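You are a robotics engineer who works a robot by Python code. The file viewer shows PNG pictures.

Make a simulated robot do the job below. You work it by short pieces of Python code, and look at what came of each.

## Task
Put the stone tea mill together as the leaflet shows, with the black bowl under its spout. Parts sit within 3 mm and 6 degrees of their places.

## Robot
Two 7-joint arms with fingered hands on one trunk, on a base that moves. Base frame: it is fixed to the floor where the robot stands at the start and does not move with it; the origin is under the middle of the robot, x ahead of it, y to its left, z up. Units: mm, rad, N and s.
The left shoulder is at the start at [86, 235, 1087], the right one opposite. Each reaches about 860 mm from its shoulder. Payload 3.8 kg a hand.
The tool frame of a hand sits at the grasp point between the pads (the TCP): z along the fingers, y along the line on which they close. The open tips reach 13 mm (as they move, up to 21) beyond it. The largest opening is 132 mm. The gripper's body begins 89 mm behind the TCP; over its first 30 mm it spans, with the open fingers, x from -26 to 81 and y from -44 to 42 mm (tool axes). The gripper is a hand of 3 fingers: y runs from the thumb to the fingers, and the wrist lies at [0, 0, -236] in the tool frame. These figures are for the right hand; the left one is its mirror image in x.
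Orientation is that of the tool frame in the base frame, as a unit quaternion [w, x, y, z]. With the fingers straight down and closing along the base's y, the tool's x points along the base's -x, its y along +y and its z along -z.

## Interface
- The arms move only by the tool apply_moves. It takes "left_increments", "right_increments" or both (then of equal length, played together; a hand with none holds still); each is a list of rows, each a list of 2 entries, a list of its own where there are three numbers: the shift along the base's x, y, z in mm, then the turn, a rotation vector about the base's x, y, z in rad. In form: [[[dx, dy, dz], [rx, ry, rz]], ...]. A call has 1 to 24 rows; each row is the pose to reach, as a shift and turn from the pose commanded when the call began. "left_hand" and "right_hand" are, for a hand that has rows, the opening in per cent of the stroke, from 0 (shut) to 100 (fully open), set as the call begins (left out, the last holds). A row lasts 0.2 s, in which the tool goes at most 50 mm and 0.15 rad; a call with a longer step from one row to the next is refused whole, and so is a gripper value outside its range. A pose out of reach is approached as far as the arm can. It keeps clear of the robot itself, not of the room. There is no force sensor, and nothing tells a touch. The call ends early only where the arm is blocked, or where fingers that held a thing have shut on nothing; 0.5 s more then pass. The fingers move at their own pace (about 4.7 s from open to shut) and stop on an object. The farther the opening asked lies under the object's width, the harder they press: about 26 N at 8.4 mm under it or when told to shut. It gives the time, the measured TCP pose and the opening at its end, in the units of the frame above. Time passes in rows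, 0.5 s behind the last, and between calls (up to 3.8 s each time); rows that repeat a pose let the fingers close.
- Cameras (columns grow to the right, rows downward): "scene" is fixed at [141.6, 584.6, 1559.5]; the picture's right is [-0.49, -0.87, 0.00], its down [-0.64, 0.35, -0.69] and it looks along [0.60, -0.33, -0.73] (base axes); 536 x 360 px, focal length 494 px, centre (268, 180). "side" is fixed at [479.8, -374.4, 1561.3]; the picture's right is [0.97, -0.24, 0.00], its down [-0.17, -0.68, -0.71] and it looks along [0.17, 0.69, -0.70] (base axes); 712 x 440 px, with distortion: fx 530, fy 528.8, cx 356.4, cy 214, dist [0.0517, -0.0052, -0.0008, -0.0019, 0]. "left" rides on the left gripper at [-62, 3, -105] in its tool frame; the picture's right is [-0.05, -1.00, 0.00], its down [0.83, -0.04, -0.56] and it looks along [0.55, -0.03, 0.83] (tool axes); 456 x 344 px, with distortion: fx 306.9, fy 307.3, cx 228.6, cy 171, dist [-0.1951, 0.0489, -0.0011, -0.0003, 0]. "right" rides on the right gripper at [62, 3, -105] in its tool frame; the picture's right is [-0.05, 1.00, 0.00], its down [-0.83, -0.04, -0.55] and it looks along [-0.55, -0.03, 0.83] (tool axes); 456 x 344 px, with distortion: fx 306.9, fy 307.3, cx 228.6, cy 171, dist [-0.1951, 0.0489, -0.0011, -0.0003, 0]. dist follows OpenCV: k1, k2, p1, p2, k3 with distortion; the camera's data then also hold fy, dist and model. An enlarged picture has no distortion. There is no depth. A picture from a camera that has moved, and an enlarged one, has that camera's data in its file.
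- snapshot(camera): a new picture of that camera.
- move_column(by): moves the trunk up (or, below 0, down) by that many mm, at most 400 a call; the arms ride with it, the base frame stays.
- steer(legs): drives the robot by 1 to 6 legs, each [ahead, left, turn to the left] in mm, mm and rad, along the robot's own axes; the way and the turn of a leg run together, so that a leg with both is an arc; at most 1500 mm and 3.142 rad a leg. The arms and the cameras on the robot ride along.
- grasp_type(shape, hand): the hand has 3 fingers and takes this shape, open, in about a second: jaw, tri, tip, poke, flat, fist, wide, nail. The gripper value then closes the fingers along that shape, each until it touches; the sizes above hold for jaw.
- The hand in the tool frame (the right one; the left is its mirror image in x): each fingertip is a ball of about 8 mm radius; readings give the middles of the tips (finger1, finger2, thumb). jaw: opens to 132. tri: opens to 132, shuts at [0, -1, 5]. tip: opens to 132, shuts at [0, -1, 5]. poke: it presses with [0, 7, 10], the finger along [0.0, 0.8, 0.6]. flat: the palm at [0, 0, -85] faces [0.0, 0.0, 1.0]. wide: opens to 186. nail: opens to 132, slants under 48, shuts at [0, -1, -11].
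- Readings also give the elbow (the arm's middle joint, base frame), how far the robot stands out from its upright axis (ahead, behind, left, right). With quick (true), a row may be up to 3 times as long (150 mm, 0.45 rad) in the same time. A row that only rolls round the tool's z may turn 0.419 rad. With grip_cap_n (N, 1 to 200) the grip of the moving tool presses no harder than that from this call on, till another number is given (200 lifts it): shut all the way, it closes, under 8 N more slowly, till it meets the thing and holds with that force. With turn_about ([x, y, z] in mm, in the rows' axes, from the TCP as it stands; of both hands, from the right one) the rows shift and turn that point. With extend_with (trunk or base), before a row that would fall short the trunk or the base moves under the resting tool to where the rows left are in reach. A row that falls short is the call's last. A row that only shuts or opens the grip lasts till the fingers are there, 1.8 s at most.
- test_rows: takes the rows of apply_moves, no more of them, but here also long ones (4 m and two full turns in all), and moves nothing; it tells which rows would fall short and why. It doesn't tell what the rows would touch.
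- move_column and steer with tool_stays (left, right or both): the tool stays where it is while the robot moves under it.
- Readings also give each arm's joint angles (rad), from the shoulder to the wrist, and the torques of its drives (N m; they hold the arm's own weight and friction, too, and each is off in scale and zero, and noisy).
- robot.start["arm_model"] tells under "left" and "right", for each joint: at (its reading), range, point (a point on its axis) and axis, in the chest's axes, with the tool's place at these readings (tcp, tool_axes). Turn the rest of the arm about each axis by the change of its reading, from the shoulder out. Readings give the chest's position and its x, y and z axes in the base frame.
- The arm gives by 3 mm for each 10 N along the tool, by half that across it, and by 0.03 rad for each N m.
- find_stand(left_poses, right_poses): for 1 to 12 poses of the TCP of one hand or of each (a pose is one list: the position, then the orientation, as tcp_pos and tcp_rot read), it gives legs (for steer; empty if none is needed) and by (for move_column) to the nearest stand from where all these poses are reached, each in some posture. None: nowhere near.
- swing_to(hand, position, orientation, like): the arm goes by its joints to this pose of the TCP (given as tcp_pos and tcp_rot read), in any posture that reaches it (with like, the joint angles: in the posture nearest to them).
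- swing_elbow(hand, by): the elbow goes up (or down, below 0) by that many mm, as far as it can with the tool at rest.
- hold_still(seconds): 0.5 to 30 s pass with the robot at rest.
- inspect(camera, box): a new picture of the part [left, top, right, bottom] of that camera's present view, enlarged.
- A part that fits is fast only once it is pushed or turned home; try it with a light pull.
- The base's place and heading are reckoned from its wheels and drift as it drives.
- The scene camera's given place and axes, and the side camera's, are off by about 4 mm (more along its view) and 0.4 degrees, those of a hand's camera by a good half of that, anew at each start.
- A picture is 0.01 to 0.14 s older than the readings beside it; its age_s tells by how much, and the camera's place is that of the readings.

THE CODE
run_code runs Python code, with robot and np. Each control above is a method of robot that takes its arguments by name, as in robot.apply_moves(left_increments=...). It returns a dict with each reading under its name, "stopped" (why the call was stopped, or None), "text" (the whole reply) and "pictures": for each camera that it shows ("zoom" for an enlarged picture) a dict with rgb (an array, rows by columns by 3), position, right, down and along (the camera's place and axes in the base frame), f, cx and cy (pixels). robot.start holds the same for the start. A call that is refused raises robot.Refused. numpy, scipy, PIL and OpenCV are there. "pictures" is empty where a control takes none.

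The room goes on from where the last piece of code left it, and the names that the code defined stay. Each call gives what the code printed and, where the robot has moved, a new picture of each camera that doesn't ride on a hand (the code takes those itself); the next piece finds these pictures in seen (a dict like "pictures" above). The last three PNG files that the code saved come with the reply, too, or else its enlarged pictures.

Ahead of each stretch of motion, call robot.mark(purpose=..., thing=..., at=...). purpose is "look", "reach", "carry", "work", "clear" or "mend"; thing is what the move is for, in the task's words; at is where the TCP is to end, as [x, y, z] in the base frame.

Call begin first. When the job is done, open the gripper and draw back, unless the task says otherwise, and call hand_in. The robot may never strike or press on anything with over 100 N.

Request:
begin()

```text
The code runs in /workdir/runs/start0.
time_s: 0.0
left_tcp_pos: [358.6, 325.6, 1089.1]
left_tcp_rot: [0.0, -0.001, 1.0, 0.0]
left_gripper_width: 131.8
left_shape: jaw
left_fingertips: [[-12.1, 73.9, 4.7], [12.1, 74.4, 4.7], [-0.7, -75.7, 3.3]]
left_joint angles: [1.908, 1.749, -0.726, 2.046, -0.99, 2.011, -0.613]
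left_joint torques: [7.2, 2.83, 4.3, -2.35, -0.01, 0.04, -0.01]
left_elbow: [187.0, 524.5, 1184.7]
right_tcp_pos: [369.6, 37.3, 1016.8]
right_tcp_rot: [0.001, 0.001, 1.0, 0.001]
right_gripper_width: 132.0
right_shape: jaw
right_fingertips: [[11.8, 74.3, 4.2], [-11.8, 74.0, 5.8], [0.9, -74.7, 4.7]]
right_joint angles: [2.22, 0.635, -1.07, 1.838, 1.897, -1.78, 0.192]
right_joint torques: [16.2, 3.27, 8.23, -0.9, 0.14, -0.07, 0.05]
right_elbow: [395.9, -254.2, 1181.0]
trunk travel left (down, up): [-382.0, 100.0]
robot x, y, heading: [-1.6, -2.8, -0.001]
stands out: [462.0, 280.0, 594.0, 317.0]
chest position: [39.1, 1.1, 1080.6]
chest axes: [[0.8984, 0.0, -0.4391], [0.0, 1.0, 0.0], [0.4391, 0.0, 0.8984]]
at 0 s; pictures: scene, side
```

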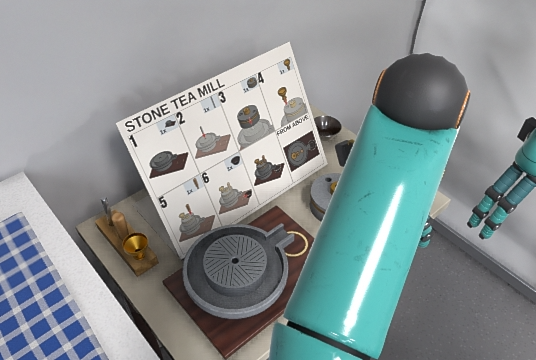

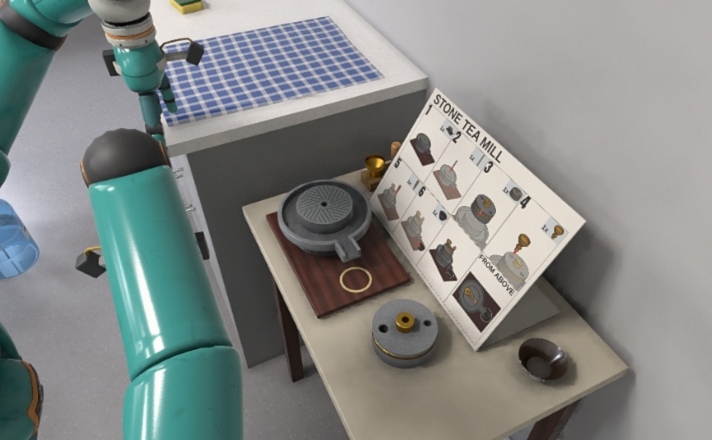

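```python
from PIL import Image
import json
print(robot.start.keys())
print(robot.start['arm_model'])
def save(p,name,scale=1):
    im=Image.fromarray(p['rgb'].astype(np.uint8))
    if scale!=1: im=im.resize((int(im.width*scale),int(im.height*scale)),Image.LANCZOS)
    im.save(name)
r=robot.inspect(camera='scene',box=[110,35,335,260]); z=r['pictures']['zoom']; print(z['rgb'].shape,{k:v for k,v in z.items() if k!='rgb'}); save(z,'a.png')
r=robot.inspect(camera='side',box=[365,80,595,355]); z=r['pictures']['zoom']; print(z['rgb'].shape); save(z,'b.png')
print(r['text'])
```

```text
dict_keys(['stopped', 'text', 'time_s', 'left_tcp_pos', 'left_tcp_rot', 'left_gripper_width', 'left_shape', 'left_fingertips', 'left_joint angles', 'left_joint torques', 'left_elbow', 'right_tcp_pos', 'right_tcp_rot', 'right_gripper_width', 'right_shape', 'right_fingertips', 'right_joint angles', 'right_joint torques', 'right_elbow', 'trunk travel left (down, up)', 'robot x, y, heading', 'stands out', 'chest position', 'chest axes', 'pictures', 'arm_model'])
{'left': {'at': [1.90677, 1.74795, -0.72606, 2.0457, -0.98873, 2.00992, -0.61226], 'range': [[-1.15192, 2.96706], [-0.40143, 2.56563], [-2.56563, 2.56563], [0.03491, 2.51327], [-2.86234, 2.86234], [-2.00713, 2.00713], [-3.00197, 3.00197]], 'point': [[20.0, 173.9, 0.0], [39.3, 234.9, 25.9], [50.4, 325.4, 58.0], [87.6, 526.4, 158.3], [122.5, 475.8, 236.8], [179.4, 326.1, 360.5], [203.5, 326.0, 311.1]], 'axis': [[0.0, -0.9553, -0.2955], [-0.3297, -0.279, 0.9019], [-0.1156, -0.9362, -0.3319], [0.9196, 0.0254, -0.392], [-0.281, 0.7399, -0.6113], [0.7348, 0.5756, 0.3588], [-0.4393, 0.0007, 0.8984]], 'slides': [False, False, False, False, False, False, False], 'tcp': [283.2, 325.9, 148.2], 'tool_axes': [[-0.8984, -0.0011, -0.4393], [-0.0007, 1.0,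 -0.0011], [0.4393, -0.0007, -0.8984]]}, 'right': {'at': [2.22058, 0.63478, -1.06989, 1.8387, 1.89647, -1.78093, 0.19251], 'range': [[-1.15192, 2.96706], [-0.40143, 2.56563], [-2.56563, 2.56563], [0.03491, 2.51327], [-2.86234, 2.86234], [-2.00713, 2.00713], [-3.00197, 3.00197]], 'point': [[20.0, -173.9, 0.0], [36.2, -233.2, 31.3], [109.0, -247.3, 93.5], [276.9, -251.7, 247.1], [273.3, -156.9, 277.8], [221.1, 37.4, 299.4], [245.3, 37.4, 250.0]], 'axis': [[0.0, -0.9553, 0.2955], [0.605, -0.2353, -0.7607], [0.752, -0.1451, 0.643], [-0.6563, -0.2552, 0.71], [-0.2579, 0.9603, 0.1067], [0.8817, 0.1888, 0.4323], [0.4401, 0.0008, -0.898]], 'slides': [False, False, False, False, False, False, False], 'tcp': [325.1, 37.6, 87.2], 'tool_axes': [[-0.898, 0.0026, -0.4401], [0.0019, 1.0, 0.0018], [0.4401, 0.0008, -0.898]]}}
(360, 536, 3) {'position': array([ 141.6,  584.6, 1559.5]), 'right': array([-0.4852, -0.8744,  0.    ]), 'down': array([-0.6355,  0.3526, -0.6868]), 'along': array([ 0.6006, -0.3332, -0.7268]), 'f': 791.3, 'cx': 340.8, 'cy': 232.0, 'age_s': 0.05}
(443, 712, 3)
1.61 times; it has an f, cx and cy of its own
at 0 s; pictures: a.png, b.png
```

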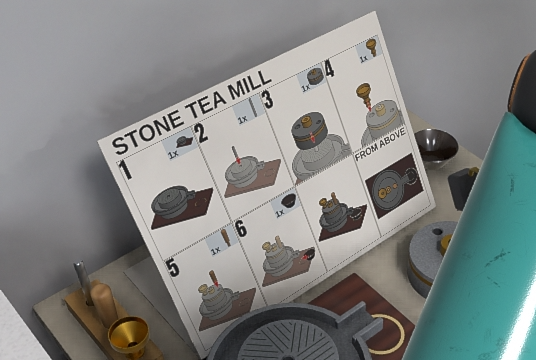

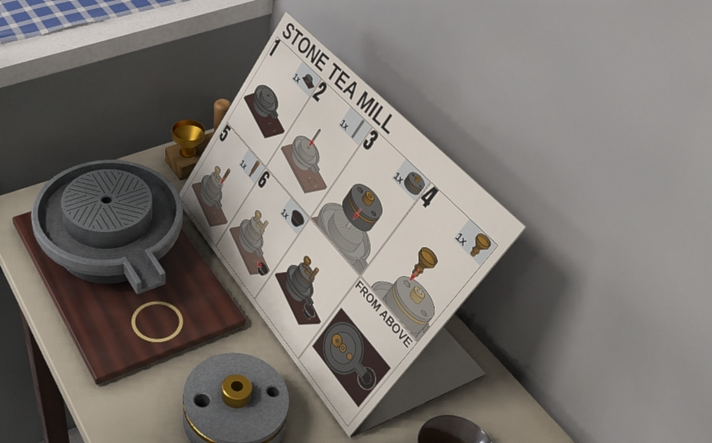

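```python
def zoom(cam,box,name=None,scale=1):
    r=robot.inspect(camera=cam,box=box); z=r['pictures']['zoom']
    if name: save(z,name,scale)
    return z
def montage(zs,name,cols=2,scale=1):
    ims=[Image.fromarray(z['rgb'].astype(np.uint8)) for z in zs]
    w=max(i.width for i in ims);h=max(i.height for i in ims)
    rows=(len(ims)+cols-1)//cols
    M=Image.new('RGB',(w*cols,h*rows))
    for k,i in enumerate(ims): M.paste(i,((k%cols)*w,(k//cols)*h))
    if scale!=1: M=M.resize((int(M.width*scale),int(M.height*scale)),Image.LANCZOS)
    M.save(name)
zs=[zoom('scene',b) for b in [[120,100,240,185],[210,60,330,155],[145,165,265,255],[235,125,335,200]]]
montage(zs,'a.png',2,1.4)
zs=[zoom('side',b) for b in [[400,110,500,210],[445,170,575,300],[370,160,470,260],[420,225,530,335]]]
montage(zs,'b.png',2,1.2)
```

```text
at 0 s; pictures: a.png, b.png
```

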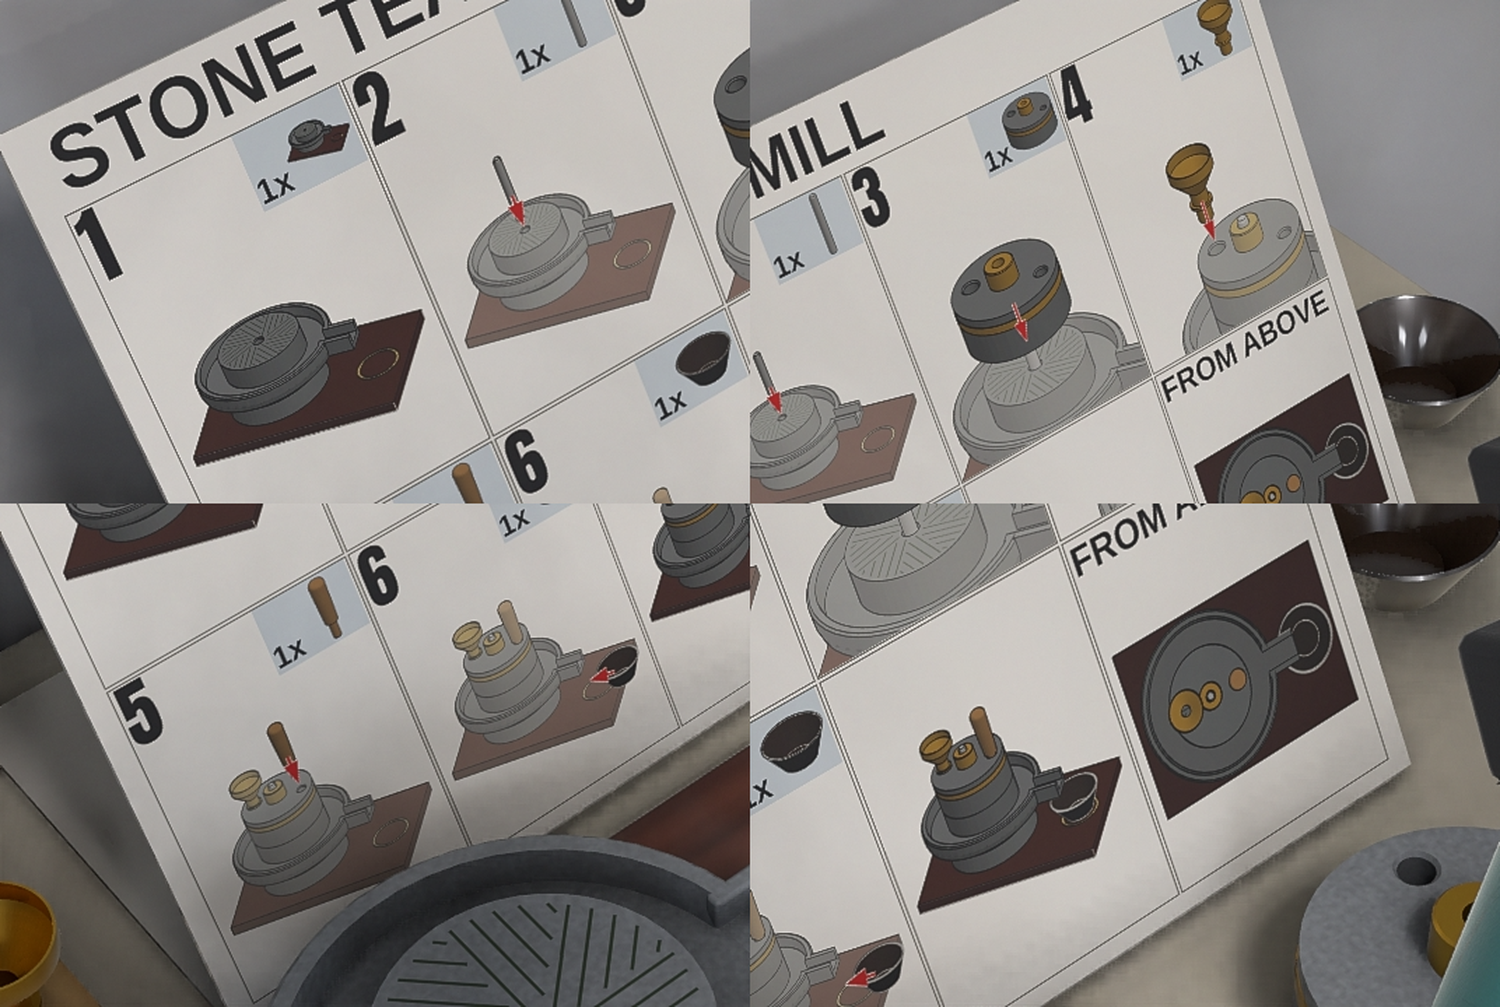

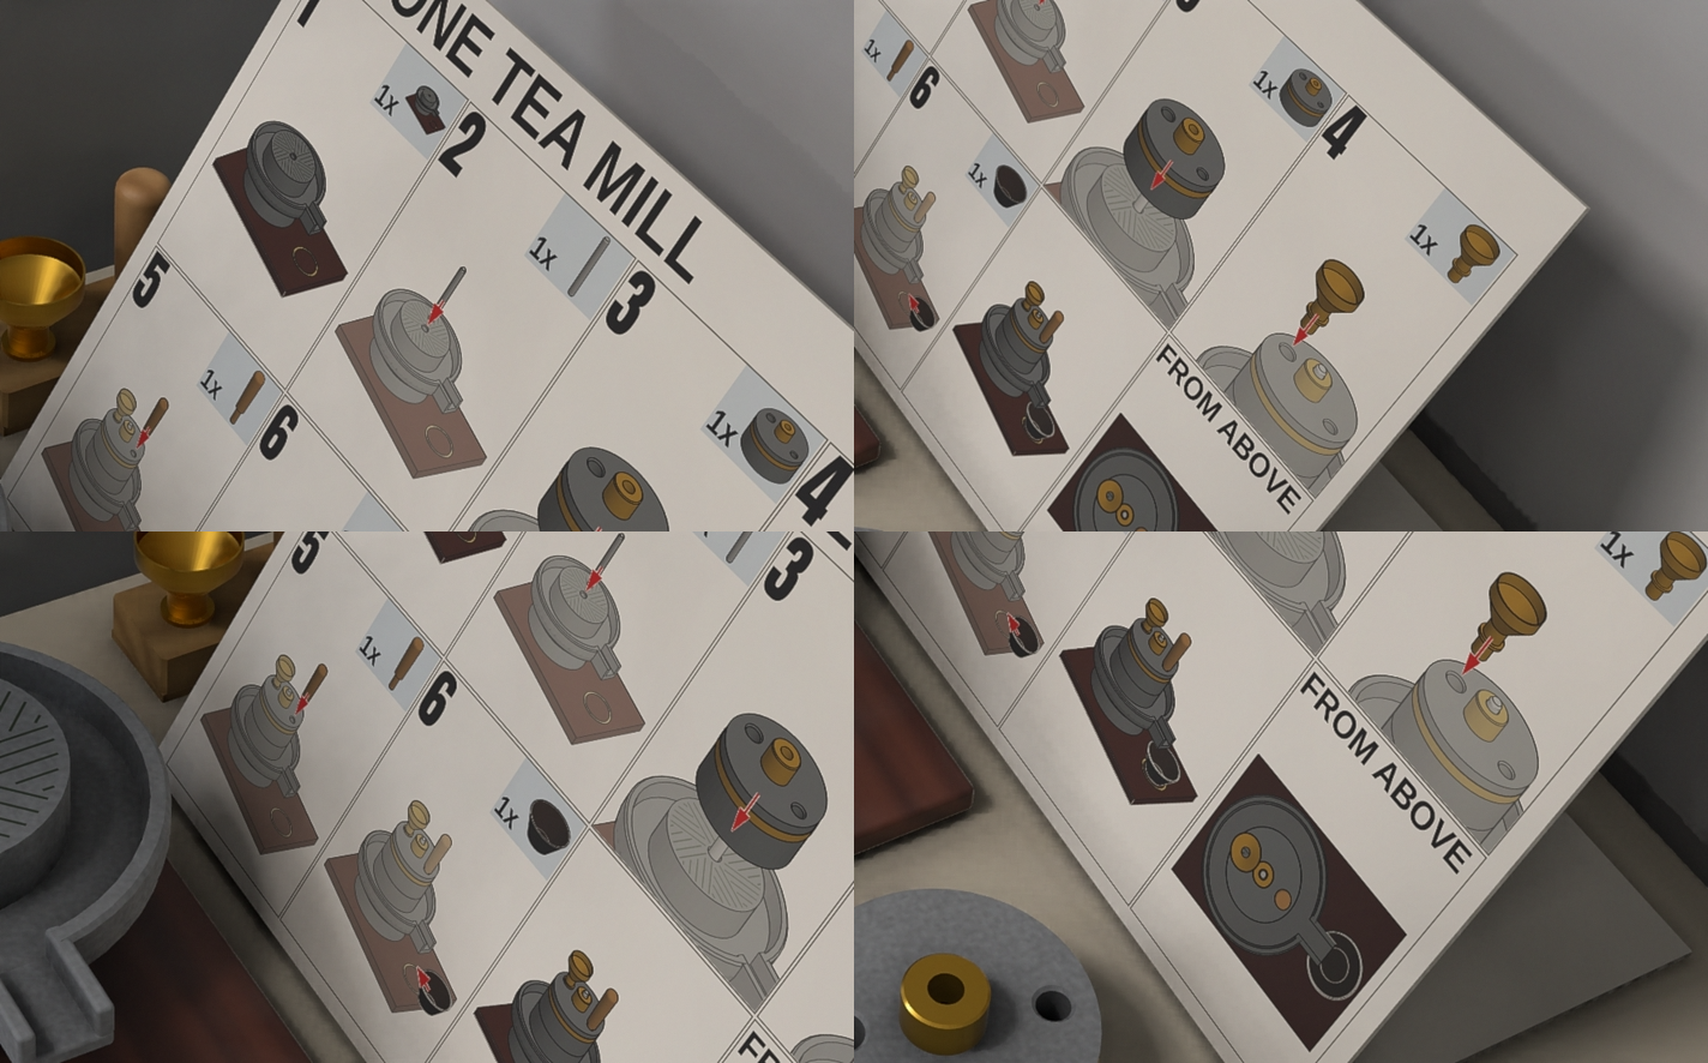

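```python
Z={}
Z['sc_rack']=zoom('scene',[85,190,175,280])
Z['sc_base']=zoom('scene',[165,205,325,330])
Z['sc_run']=zoom('scene',[290,160,370,230])
Z['sc_bowl']=zoom('scene',[295,100,365,155])
montage([Z[k] for k in ['sc_rack','sc_base','sc_run','sc_bowl']],'a.png',2,1.5)
Z['si_base']=zoom('side',[260,170,420,320])
Z['si_run']=zoom('side',[360,290,450,375])
Z['si_bowl']=zoom('side',[500,325,590,395])
Z['si_rack']=zoom('side',[345,130,420,200])
montage([Z[k] for k in ['si_base','si_run','si_bowl','si_rack']],'b.png',2,1.2)
L=robot.snapshot(camera='left')['pictures']['left'];R=robot.snapshot(camera='right')['pictures']['right']
print({k:v for k,v in L.items() if k!='rgb'})
montage([L,R],'c.png',2,1.7)
```

```text
{'position': array([ 420.5,  328.7, 1195.7]), 'right': array([ 0.0535, -0.9986,  0.0031]), 'down': array([-0.8304, -0.0428,  0.5556]), 'along': array([-0.5546, -0.0323, -0.8314]), 'f': 306.9, 'cx': 228.6, 'cy': 171.0, 'fy': 307.3, 'dist': array([-0.1951,  0.0489, -0.0011, -0.0003,  0.    ]), 'model': 'radial', 'age_s': 0.026}
at 0 s; pictures: a.png, b.png, c.png
```

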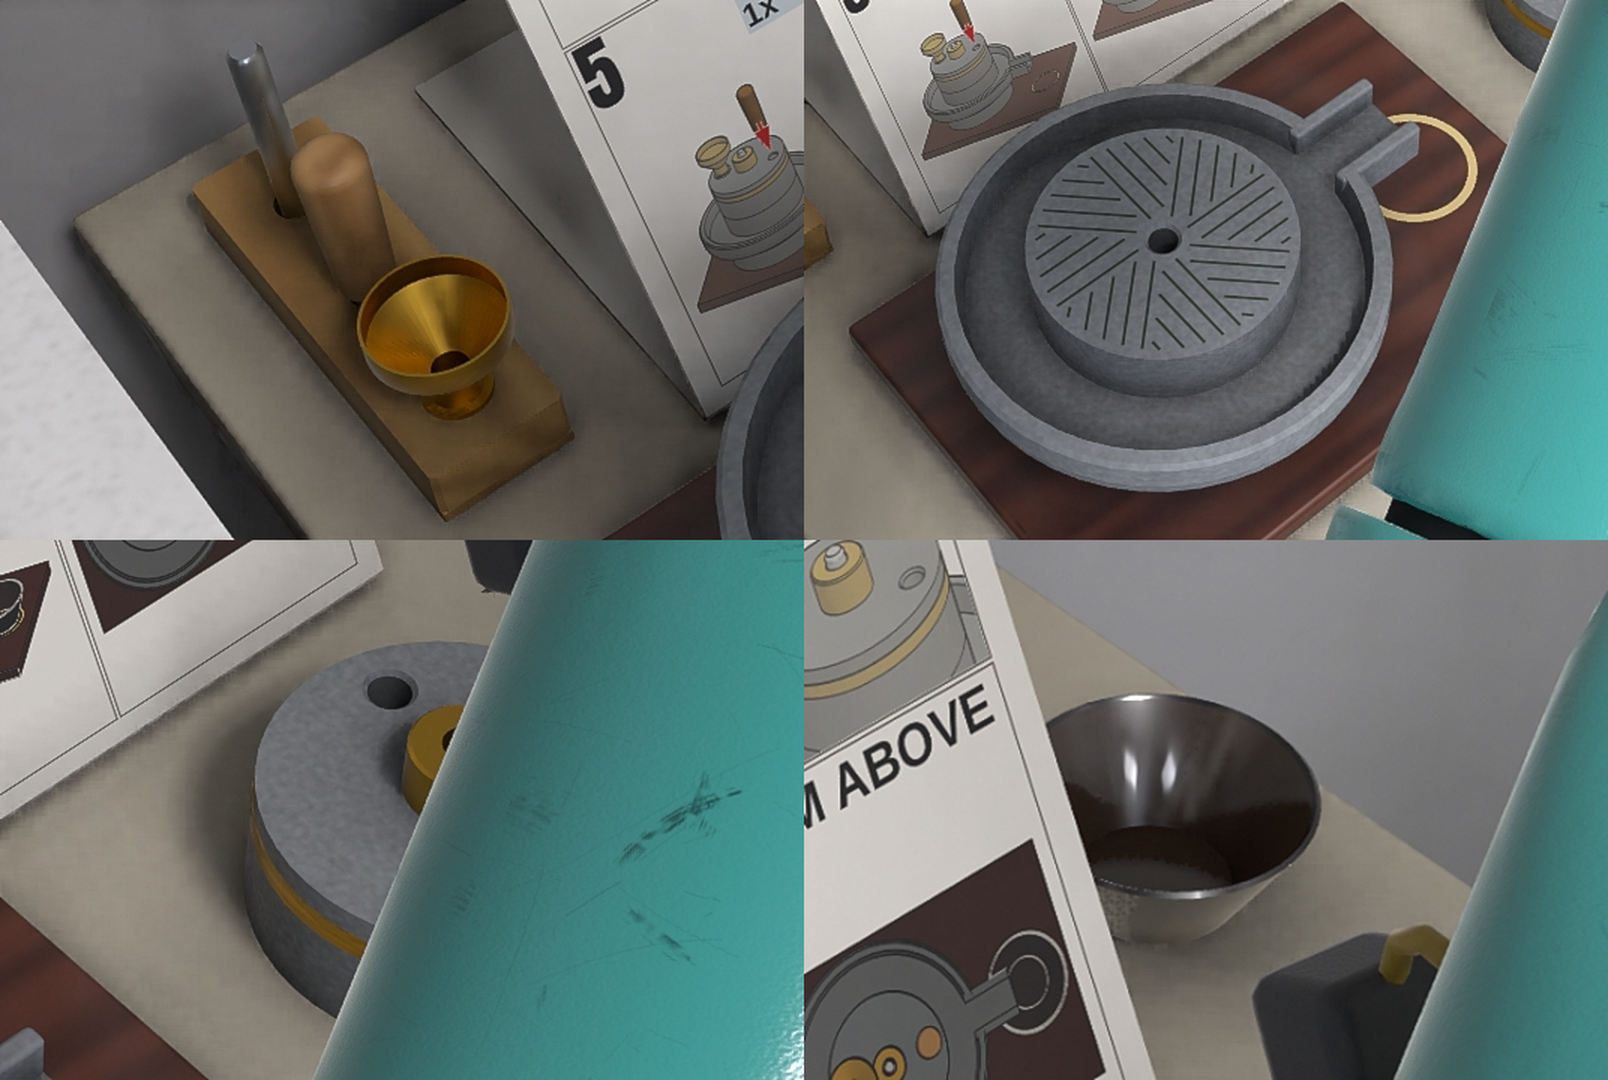

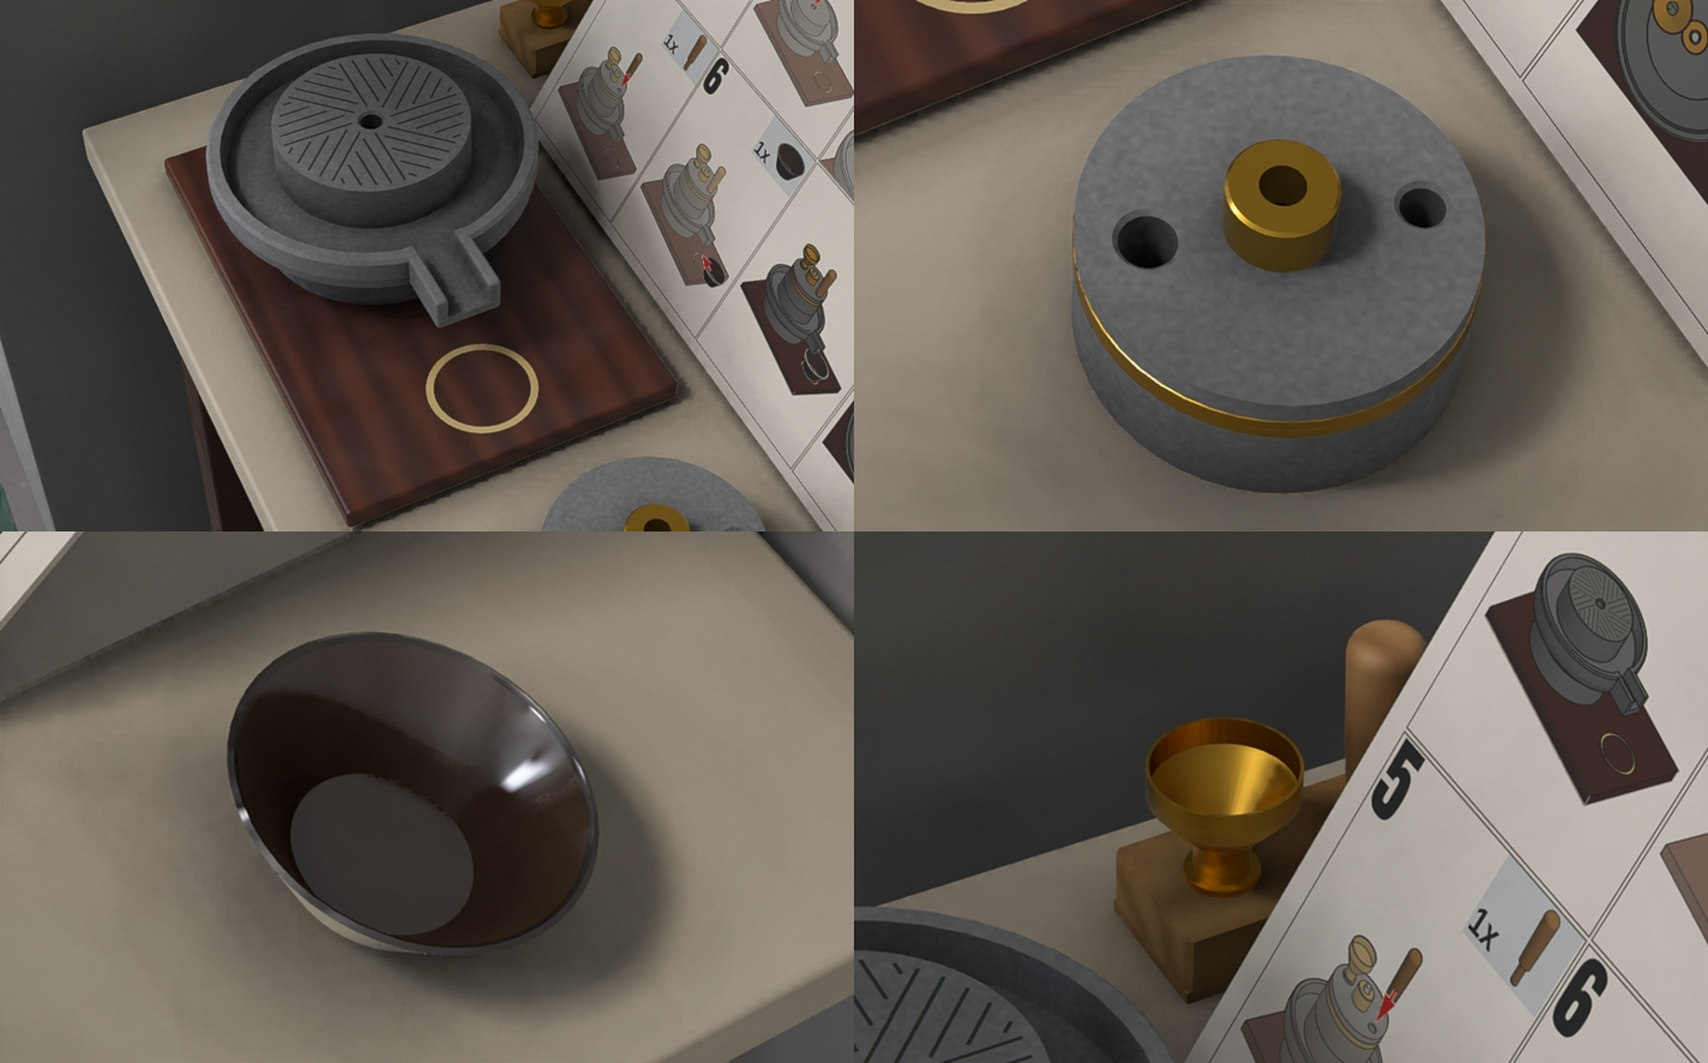

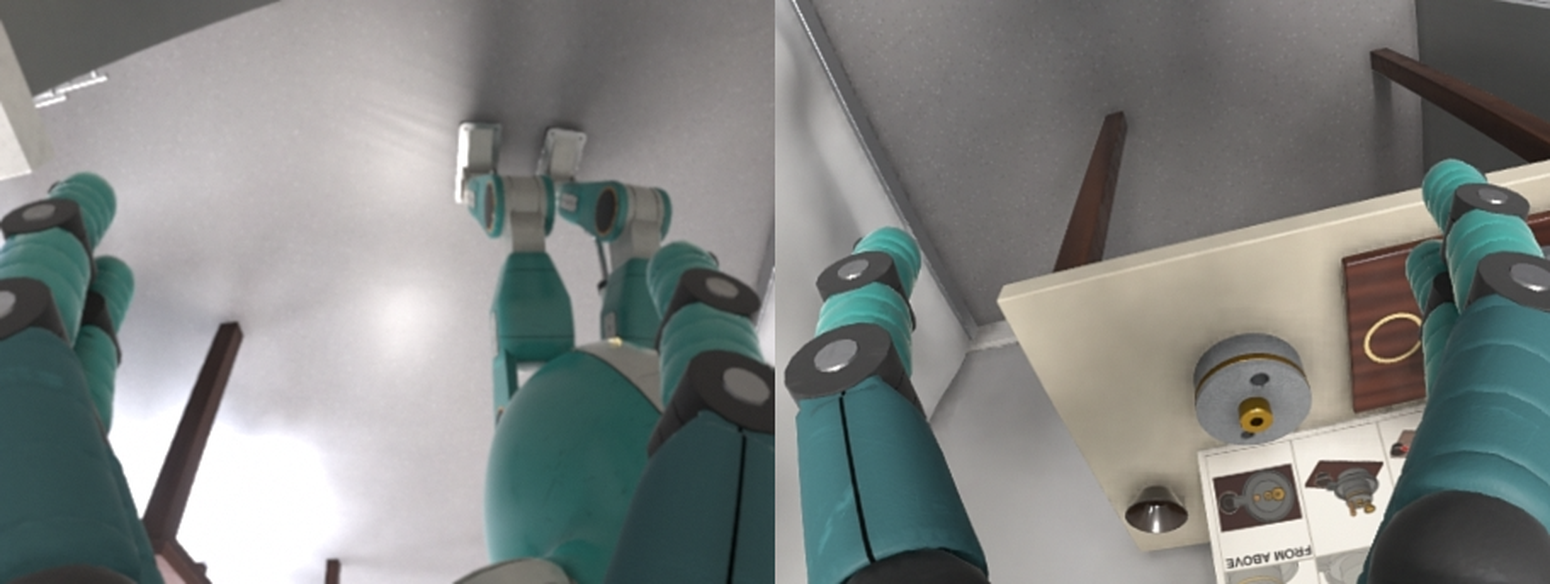

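```python
import cv2
from scipy.spatial.transform import Rotation as Rot
from scipy.optimize import least_squares
np.set_printoptions(precision=2,suppress=True,linewidth=150)
def camR(p):
    M=np.array([p['right'],p['down'],p['along']],float)
    U,S,Vt=np.linalg.svd(M); return U@Vt
def ray(p,u,v):
    fx=p['f'];fy=p.get('fy',fx)
    if 'dist' in p and p['dist'] is not None:
        K=np.array([[fx,0,p['cx']],[0,fy,p['cy']],[0,0,1.]])
        x,y=cv2.undistortPointsIter(np.array([[[u,v]]],float),K,np.array(p['dist'],float),None,None,(cv2.TERM_CRITERIA_COUNT|cv2.TERM_CRITERIA_EPS,50,1e-9))[0,0]
    else: x,y=(u-p['cx'])/fx,(v-p['cy'])/fy
    d=camR(p).T@np.array([x,y,1.]); return np.array(p['position'],float),d/np.linalg.norm(d)
def proj(p,X):
    X=np.atleast_2d(np.array(X,float)); c=(X-np.array(p['position']))@camR(p).T
    x=c[:,0]/c[:,2];y=c[:,1]/c[:,2]
    if 'dist' in p and p['dist'] is not None:
        k1,k2,p1,p2,k3=p['dist'];r2=x*x+y*y;f=1+k1*r2+k2*r2**2+k3*r2**3
        x,y=x*f+2*p1*x*y+p2*(r2+2*x*x),y*f+p1*(r2+2*y*y)+2*p2*x*y
    return np.c_[x*p['f']+p['cx'],y*p.get('fy',p['f'])+p['cy']]
def tri(*obs):
    A=np.zeros((3,3));b=np.zeros(3);rs=[ray(*o) for o in obs]
    for o,d in rs:
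        M=np.eye(3)-np.outer(d,d);A+=M;b+=M@o
    X=np.linalg.solve(A,b)
    return X,np.array([np.linalg.norm(np.cross(X-o,d)) for o,d in rs])
def onz(p,u,v,z):
    o,d=ray(p,u,v);return o+d*(z-o[2])/d[2]
# montage coordinates -> zoom coordinates
def mA(u,v): # 1.5 scale, 536x360
    return (u/1.5)%536,(v/1.5)%360
def mB(u,v): return (u/1.2)%712,(v/1.2)%443
for k in Z: print(k,Z[k]['rgb'].shape,Z[k]['f'],Z[k]['cx'],Z[k]['cy'])
print('base hole',tri((Z['sc_base'],*mA(1163,240)),(Z['si_base'],*mB(371,121))))
print('ring',tri((Z['sc_base'],*mA(1414,167)),(Z['si_base'],*mB(482,388))))
print('board corner far right',tri((Z['sc_base'],*mA(1343,3)),(Z['si_base'],*mB(677,382))))
print('board corner near left',tri((Z['sc_base'],*mA(850,327)),(Z['si_base'],*mB(166,160))))
print('funnel top',tri((Z['sc_rack'],*mA(435,315)),(Z['si_rack'],*mB(1224,766))))
print('handle top',tri((Z['sc_rack'],*mA(330,155)),(Z['si_rack'],*mB(1387,637))))
print('runner small hole',tri((Z['sc_run'],*mA(390,691)),(Z['si_run'],*mB(1420,205)),(R,(1248/1.7-456),433/1.7)))
print('hub top',tri((Z['si_run'],*mB(1283,186)),(R,(1256/1.7-456),421/1.7)))
print('bowl top',tri((Z['sc_bowl'],*mA(1170,795)),(Z['si_bowl'],*mB(412,793)),(R,(1156/1.7-456),516/1.7)))
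print('spout tip1',tri((Z['sc_base'],*mA(1367,80)),(Z['si_base'],*mB(497,284))))
print('spout tip2',tri((Z['sc_base'],*mA(1416,125)),(Z['si_base'],*mB(441,306))))
sc=robot.start['pictures']['scene'];si=robot.start['pictures']['side']
print('leaflet TL',tri((sc,116,123),(si,436,88)))
print('leaflet TR',tri((sc,290,42),(si,586,220)))
print('leaflet BR',tri((sc,327,163),(si,476,351)))
print('leaflet BL',tri((sc,181,260),(si,367,203)))
```

```text
sc_rack (360, 536, 3) 1978.2 820.0 -40.0
sc_base (360, 536, 3) 1424.3 334.2 -72.0
sc_run (360, 536, 3) 2543.4 -50.9 102.9
sc_bowl (360, 536, 3) 3237.0 -137.8 523.6
si_base (443, 712, 3) 1562.2 403.8 129.8
si_run (443, 712, 3) 2771.9 102.1 -398.1
si_bowl (443, 712, 3) 3360.8 -830.6 -699.4
si_rack (443, 712, 3) 3349.0 191.1 531.0
base hole (array([606.72, 393.42, 822.51]), array([0.07, 0.07]))
ring (array([636.41, 251.75, 743.02]), array([0.06, 0.06]))
board corner far right (array([741.99, 230.22, 741.42]), array([0.53, 0.53]))
board corner near left (array([553.09, 485.86, 804.57]), array([82.82, 82.82]))
funnel top (array([752.43, 533.57, 795.52]), array([0.19, 0.19]))
handle top (array([805.35, 544.59, 825.68]), array([0.52, 0.52]))
runner small hole (array([729.09, 106.22, 766.87]), array([3.32, 2.8 , 5.05]))
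hub top (array([688.93, 111.08, 783.04]), array([3.24, 3.24]))
bowl top (array([897.31,  -0.59, 753.3 ]), array([2.06, 2.71, 3.74]))
spout tip1 (array([649.74, 270.8 , 805.16]), array([0.29, 0.29]))
spout tip2 (array([617.63, 264.11, 804.2 ]), array([0.73, 0.73]))
leaflet TL (array([862.82, 492.59, 992.33]), array([0.31, 0.31]))
leaflet TR (array([947.9 ,  84.69, 992.22]), array([2.68, 2.68]))
leaflet BR (array([805.69,  55.14, 731.55]), array([0.52, 0.52]))
leaflet BL (array([715.93, 464.29, 734.89]), array([0.39, 0.39]))
at 0 s; pictures: none, as the robot has not moved
```

```python
TL=np.array([862.82,492.59,992.33]);TR=np.array([947.9,84.69,992.22]);BR=np.array([805.69,55.14,731.55]);BL=np.array([715.93,464.29,734.89])
def rectify(p,O,ex,ey,w,h,s):
    uu,vv=np.meshgrid(np.arange(int(w*s))/s,np.arange(int(h*s))/s)
    X=O+uu.reshape(-1,1)*ex+vv.reshape(-1,1)*ey
    q=proj(p,X).astype(np.float32)
    return cv2.remap(p['rgb'].astype(np.uint8),q[:,0].reshape(uu.shape),q[:,1].reshape(uu.shape),cv2.INTER_CUBIC)
ex=(TR-TL+BR-BL);ex/=np.linalg.norm(ex);ey=(BL-TL+BR-TR);ey-=ex*(ey@ex);ey/=np.linalg.norm(ey)
print(ex,ey,np.linalg.norm(TR-TL),np.linalg.norm(BL-TL))
z1=zoom('scene',[275,125,330,178]);z2=zoom('side',[445,265,510,335])
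O=TL+ex*305+ey*165
a=rectify(z1,O,ex,ey,115,125,6);b=rectify(z2,O,ex,ey,115,125,6)
Image.fromarray(np.hstack([a,b])).save('a.png')
z3=zoom('scene',[200,145,290,220]);
O=TL+ex*105+ey*165
Image.fromarray(rectify(z3,O,ex,ey,215,125,6)).save('b.png')
zt=729
for n,uv in dict(tNL=(243,207),tFR=(629,368),tfront=(351,439)).items(): print(n,onz(si,*uv,zt))
print('tFL',onz(sc,75,226,zt))
print('tNR',onz(R,(1000/1.7-456),298/1.7,zt))
print('counter far corner',tri((sc,23,172),(si,428,77)))
save(si,'c.png',2)
```

```text
[ 0.21 -0.98 -0.  ] [-0.48 -0.1  -0.87] 416.6785673633814 297.7463949403923
tNL [443.27 526.17 729.  ]
tFR [1045.5   -35.53  729.  ]
tfront [556.06 -39.12 729.  ]
tFL [909.22 627.51 729.  ]
tNR [ 566.94 -125.95  729.  ]
counter far corner (array([917.53, 670.67, 908.13]), array([0.78, 0.78]))
at 0 s; pictures: a.png, b.png, c.png
```

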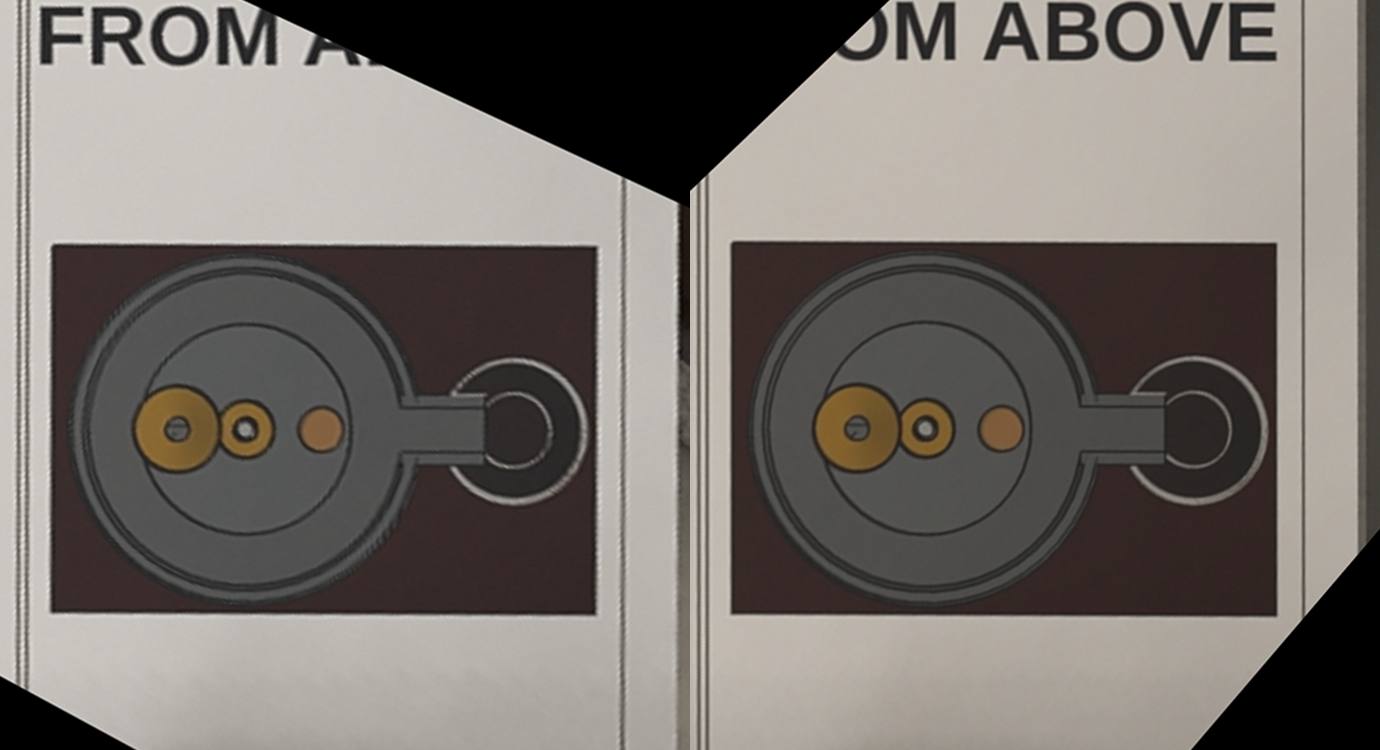

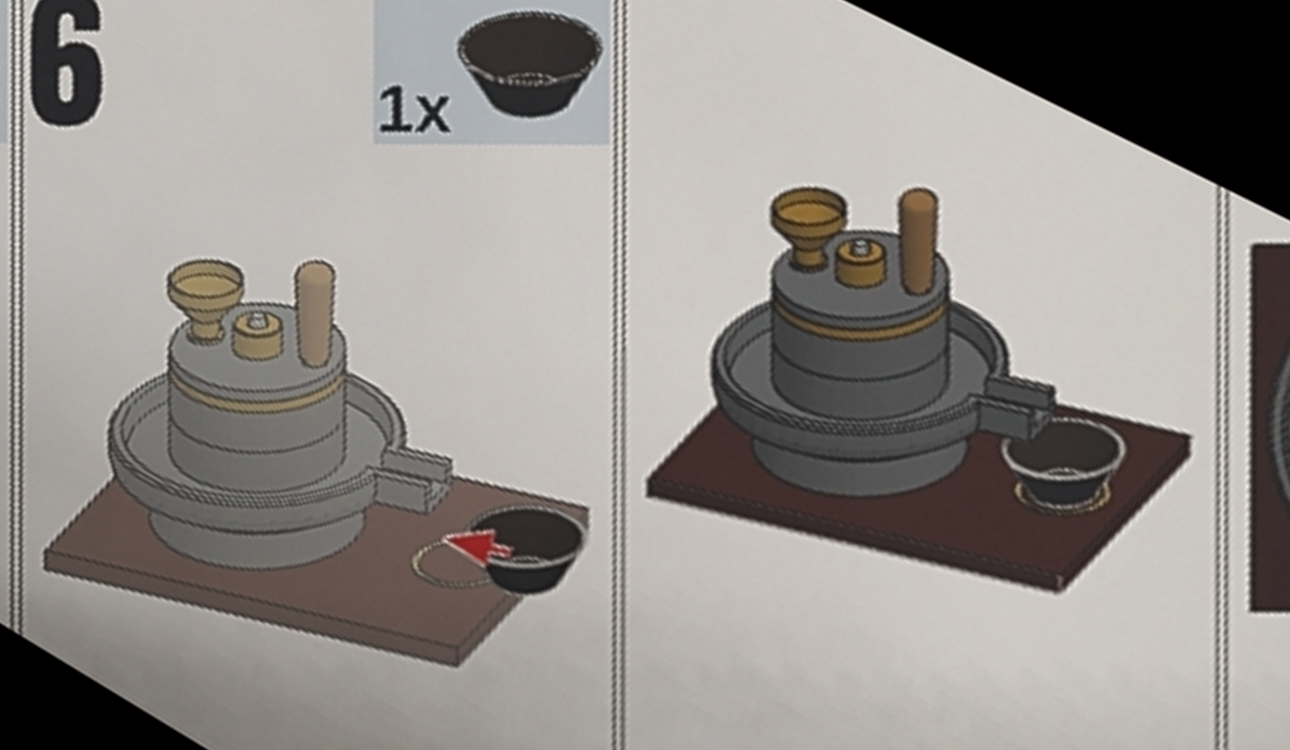

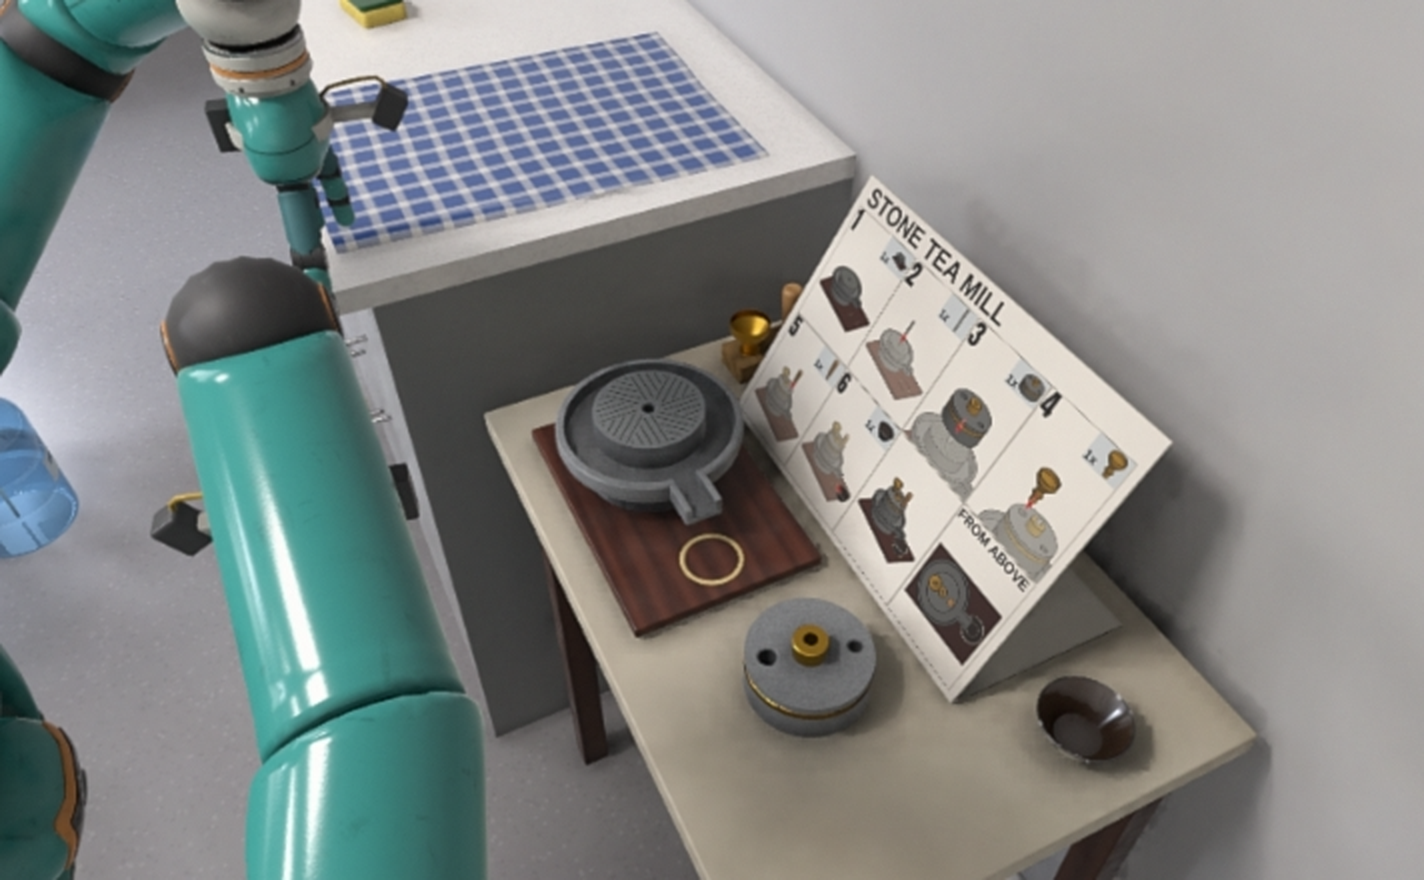

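```python
h1=zoom('side',[80,0,230,160]);h2=zoom('scene',[440,100,536,250]);
h3=zoom('right',[230,185,330,275]);h4=zoom('right',[190,270,260,330])
montage([h1,h2,h3,h4],'a.png',2,1.2)
Z['r_run']=h3;Z['r_bowl']=h4
print('counter near corner',onz(si,168,146,908), onz(sc,118,359,908))
Z['sc_axle']=zoom('scene',[88,190,148,250]);
save(Z['sc_axle'],'b.png',2.5)
Z['sc_top']=zoom('scene',[198,230,274,295]);Z['si_top']=zoom('side',[288,175,362,237])
montage([Z['sc_top'],Z['si_top']],'c.png',2,1.2)
```

```text
counter near corner [324.58 545.53 908.  ] [487.39 624.45 908.  ]
at 0 s; pictures: a.png, b.png, c.png
```

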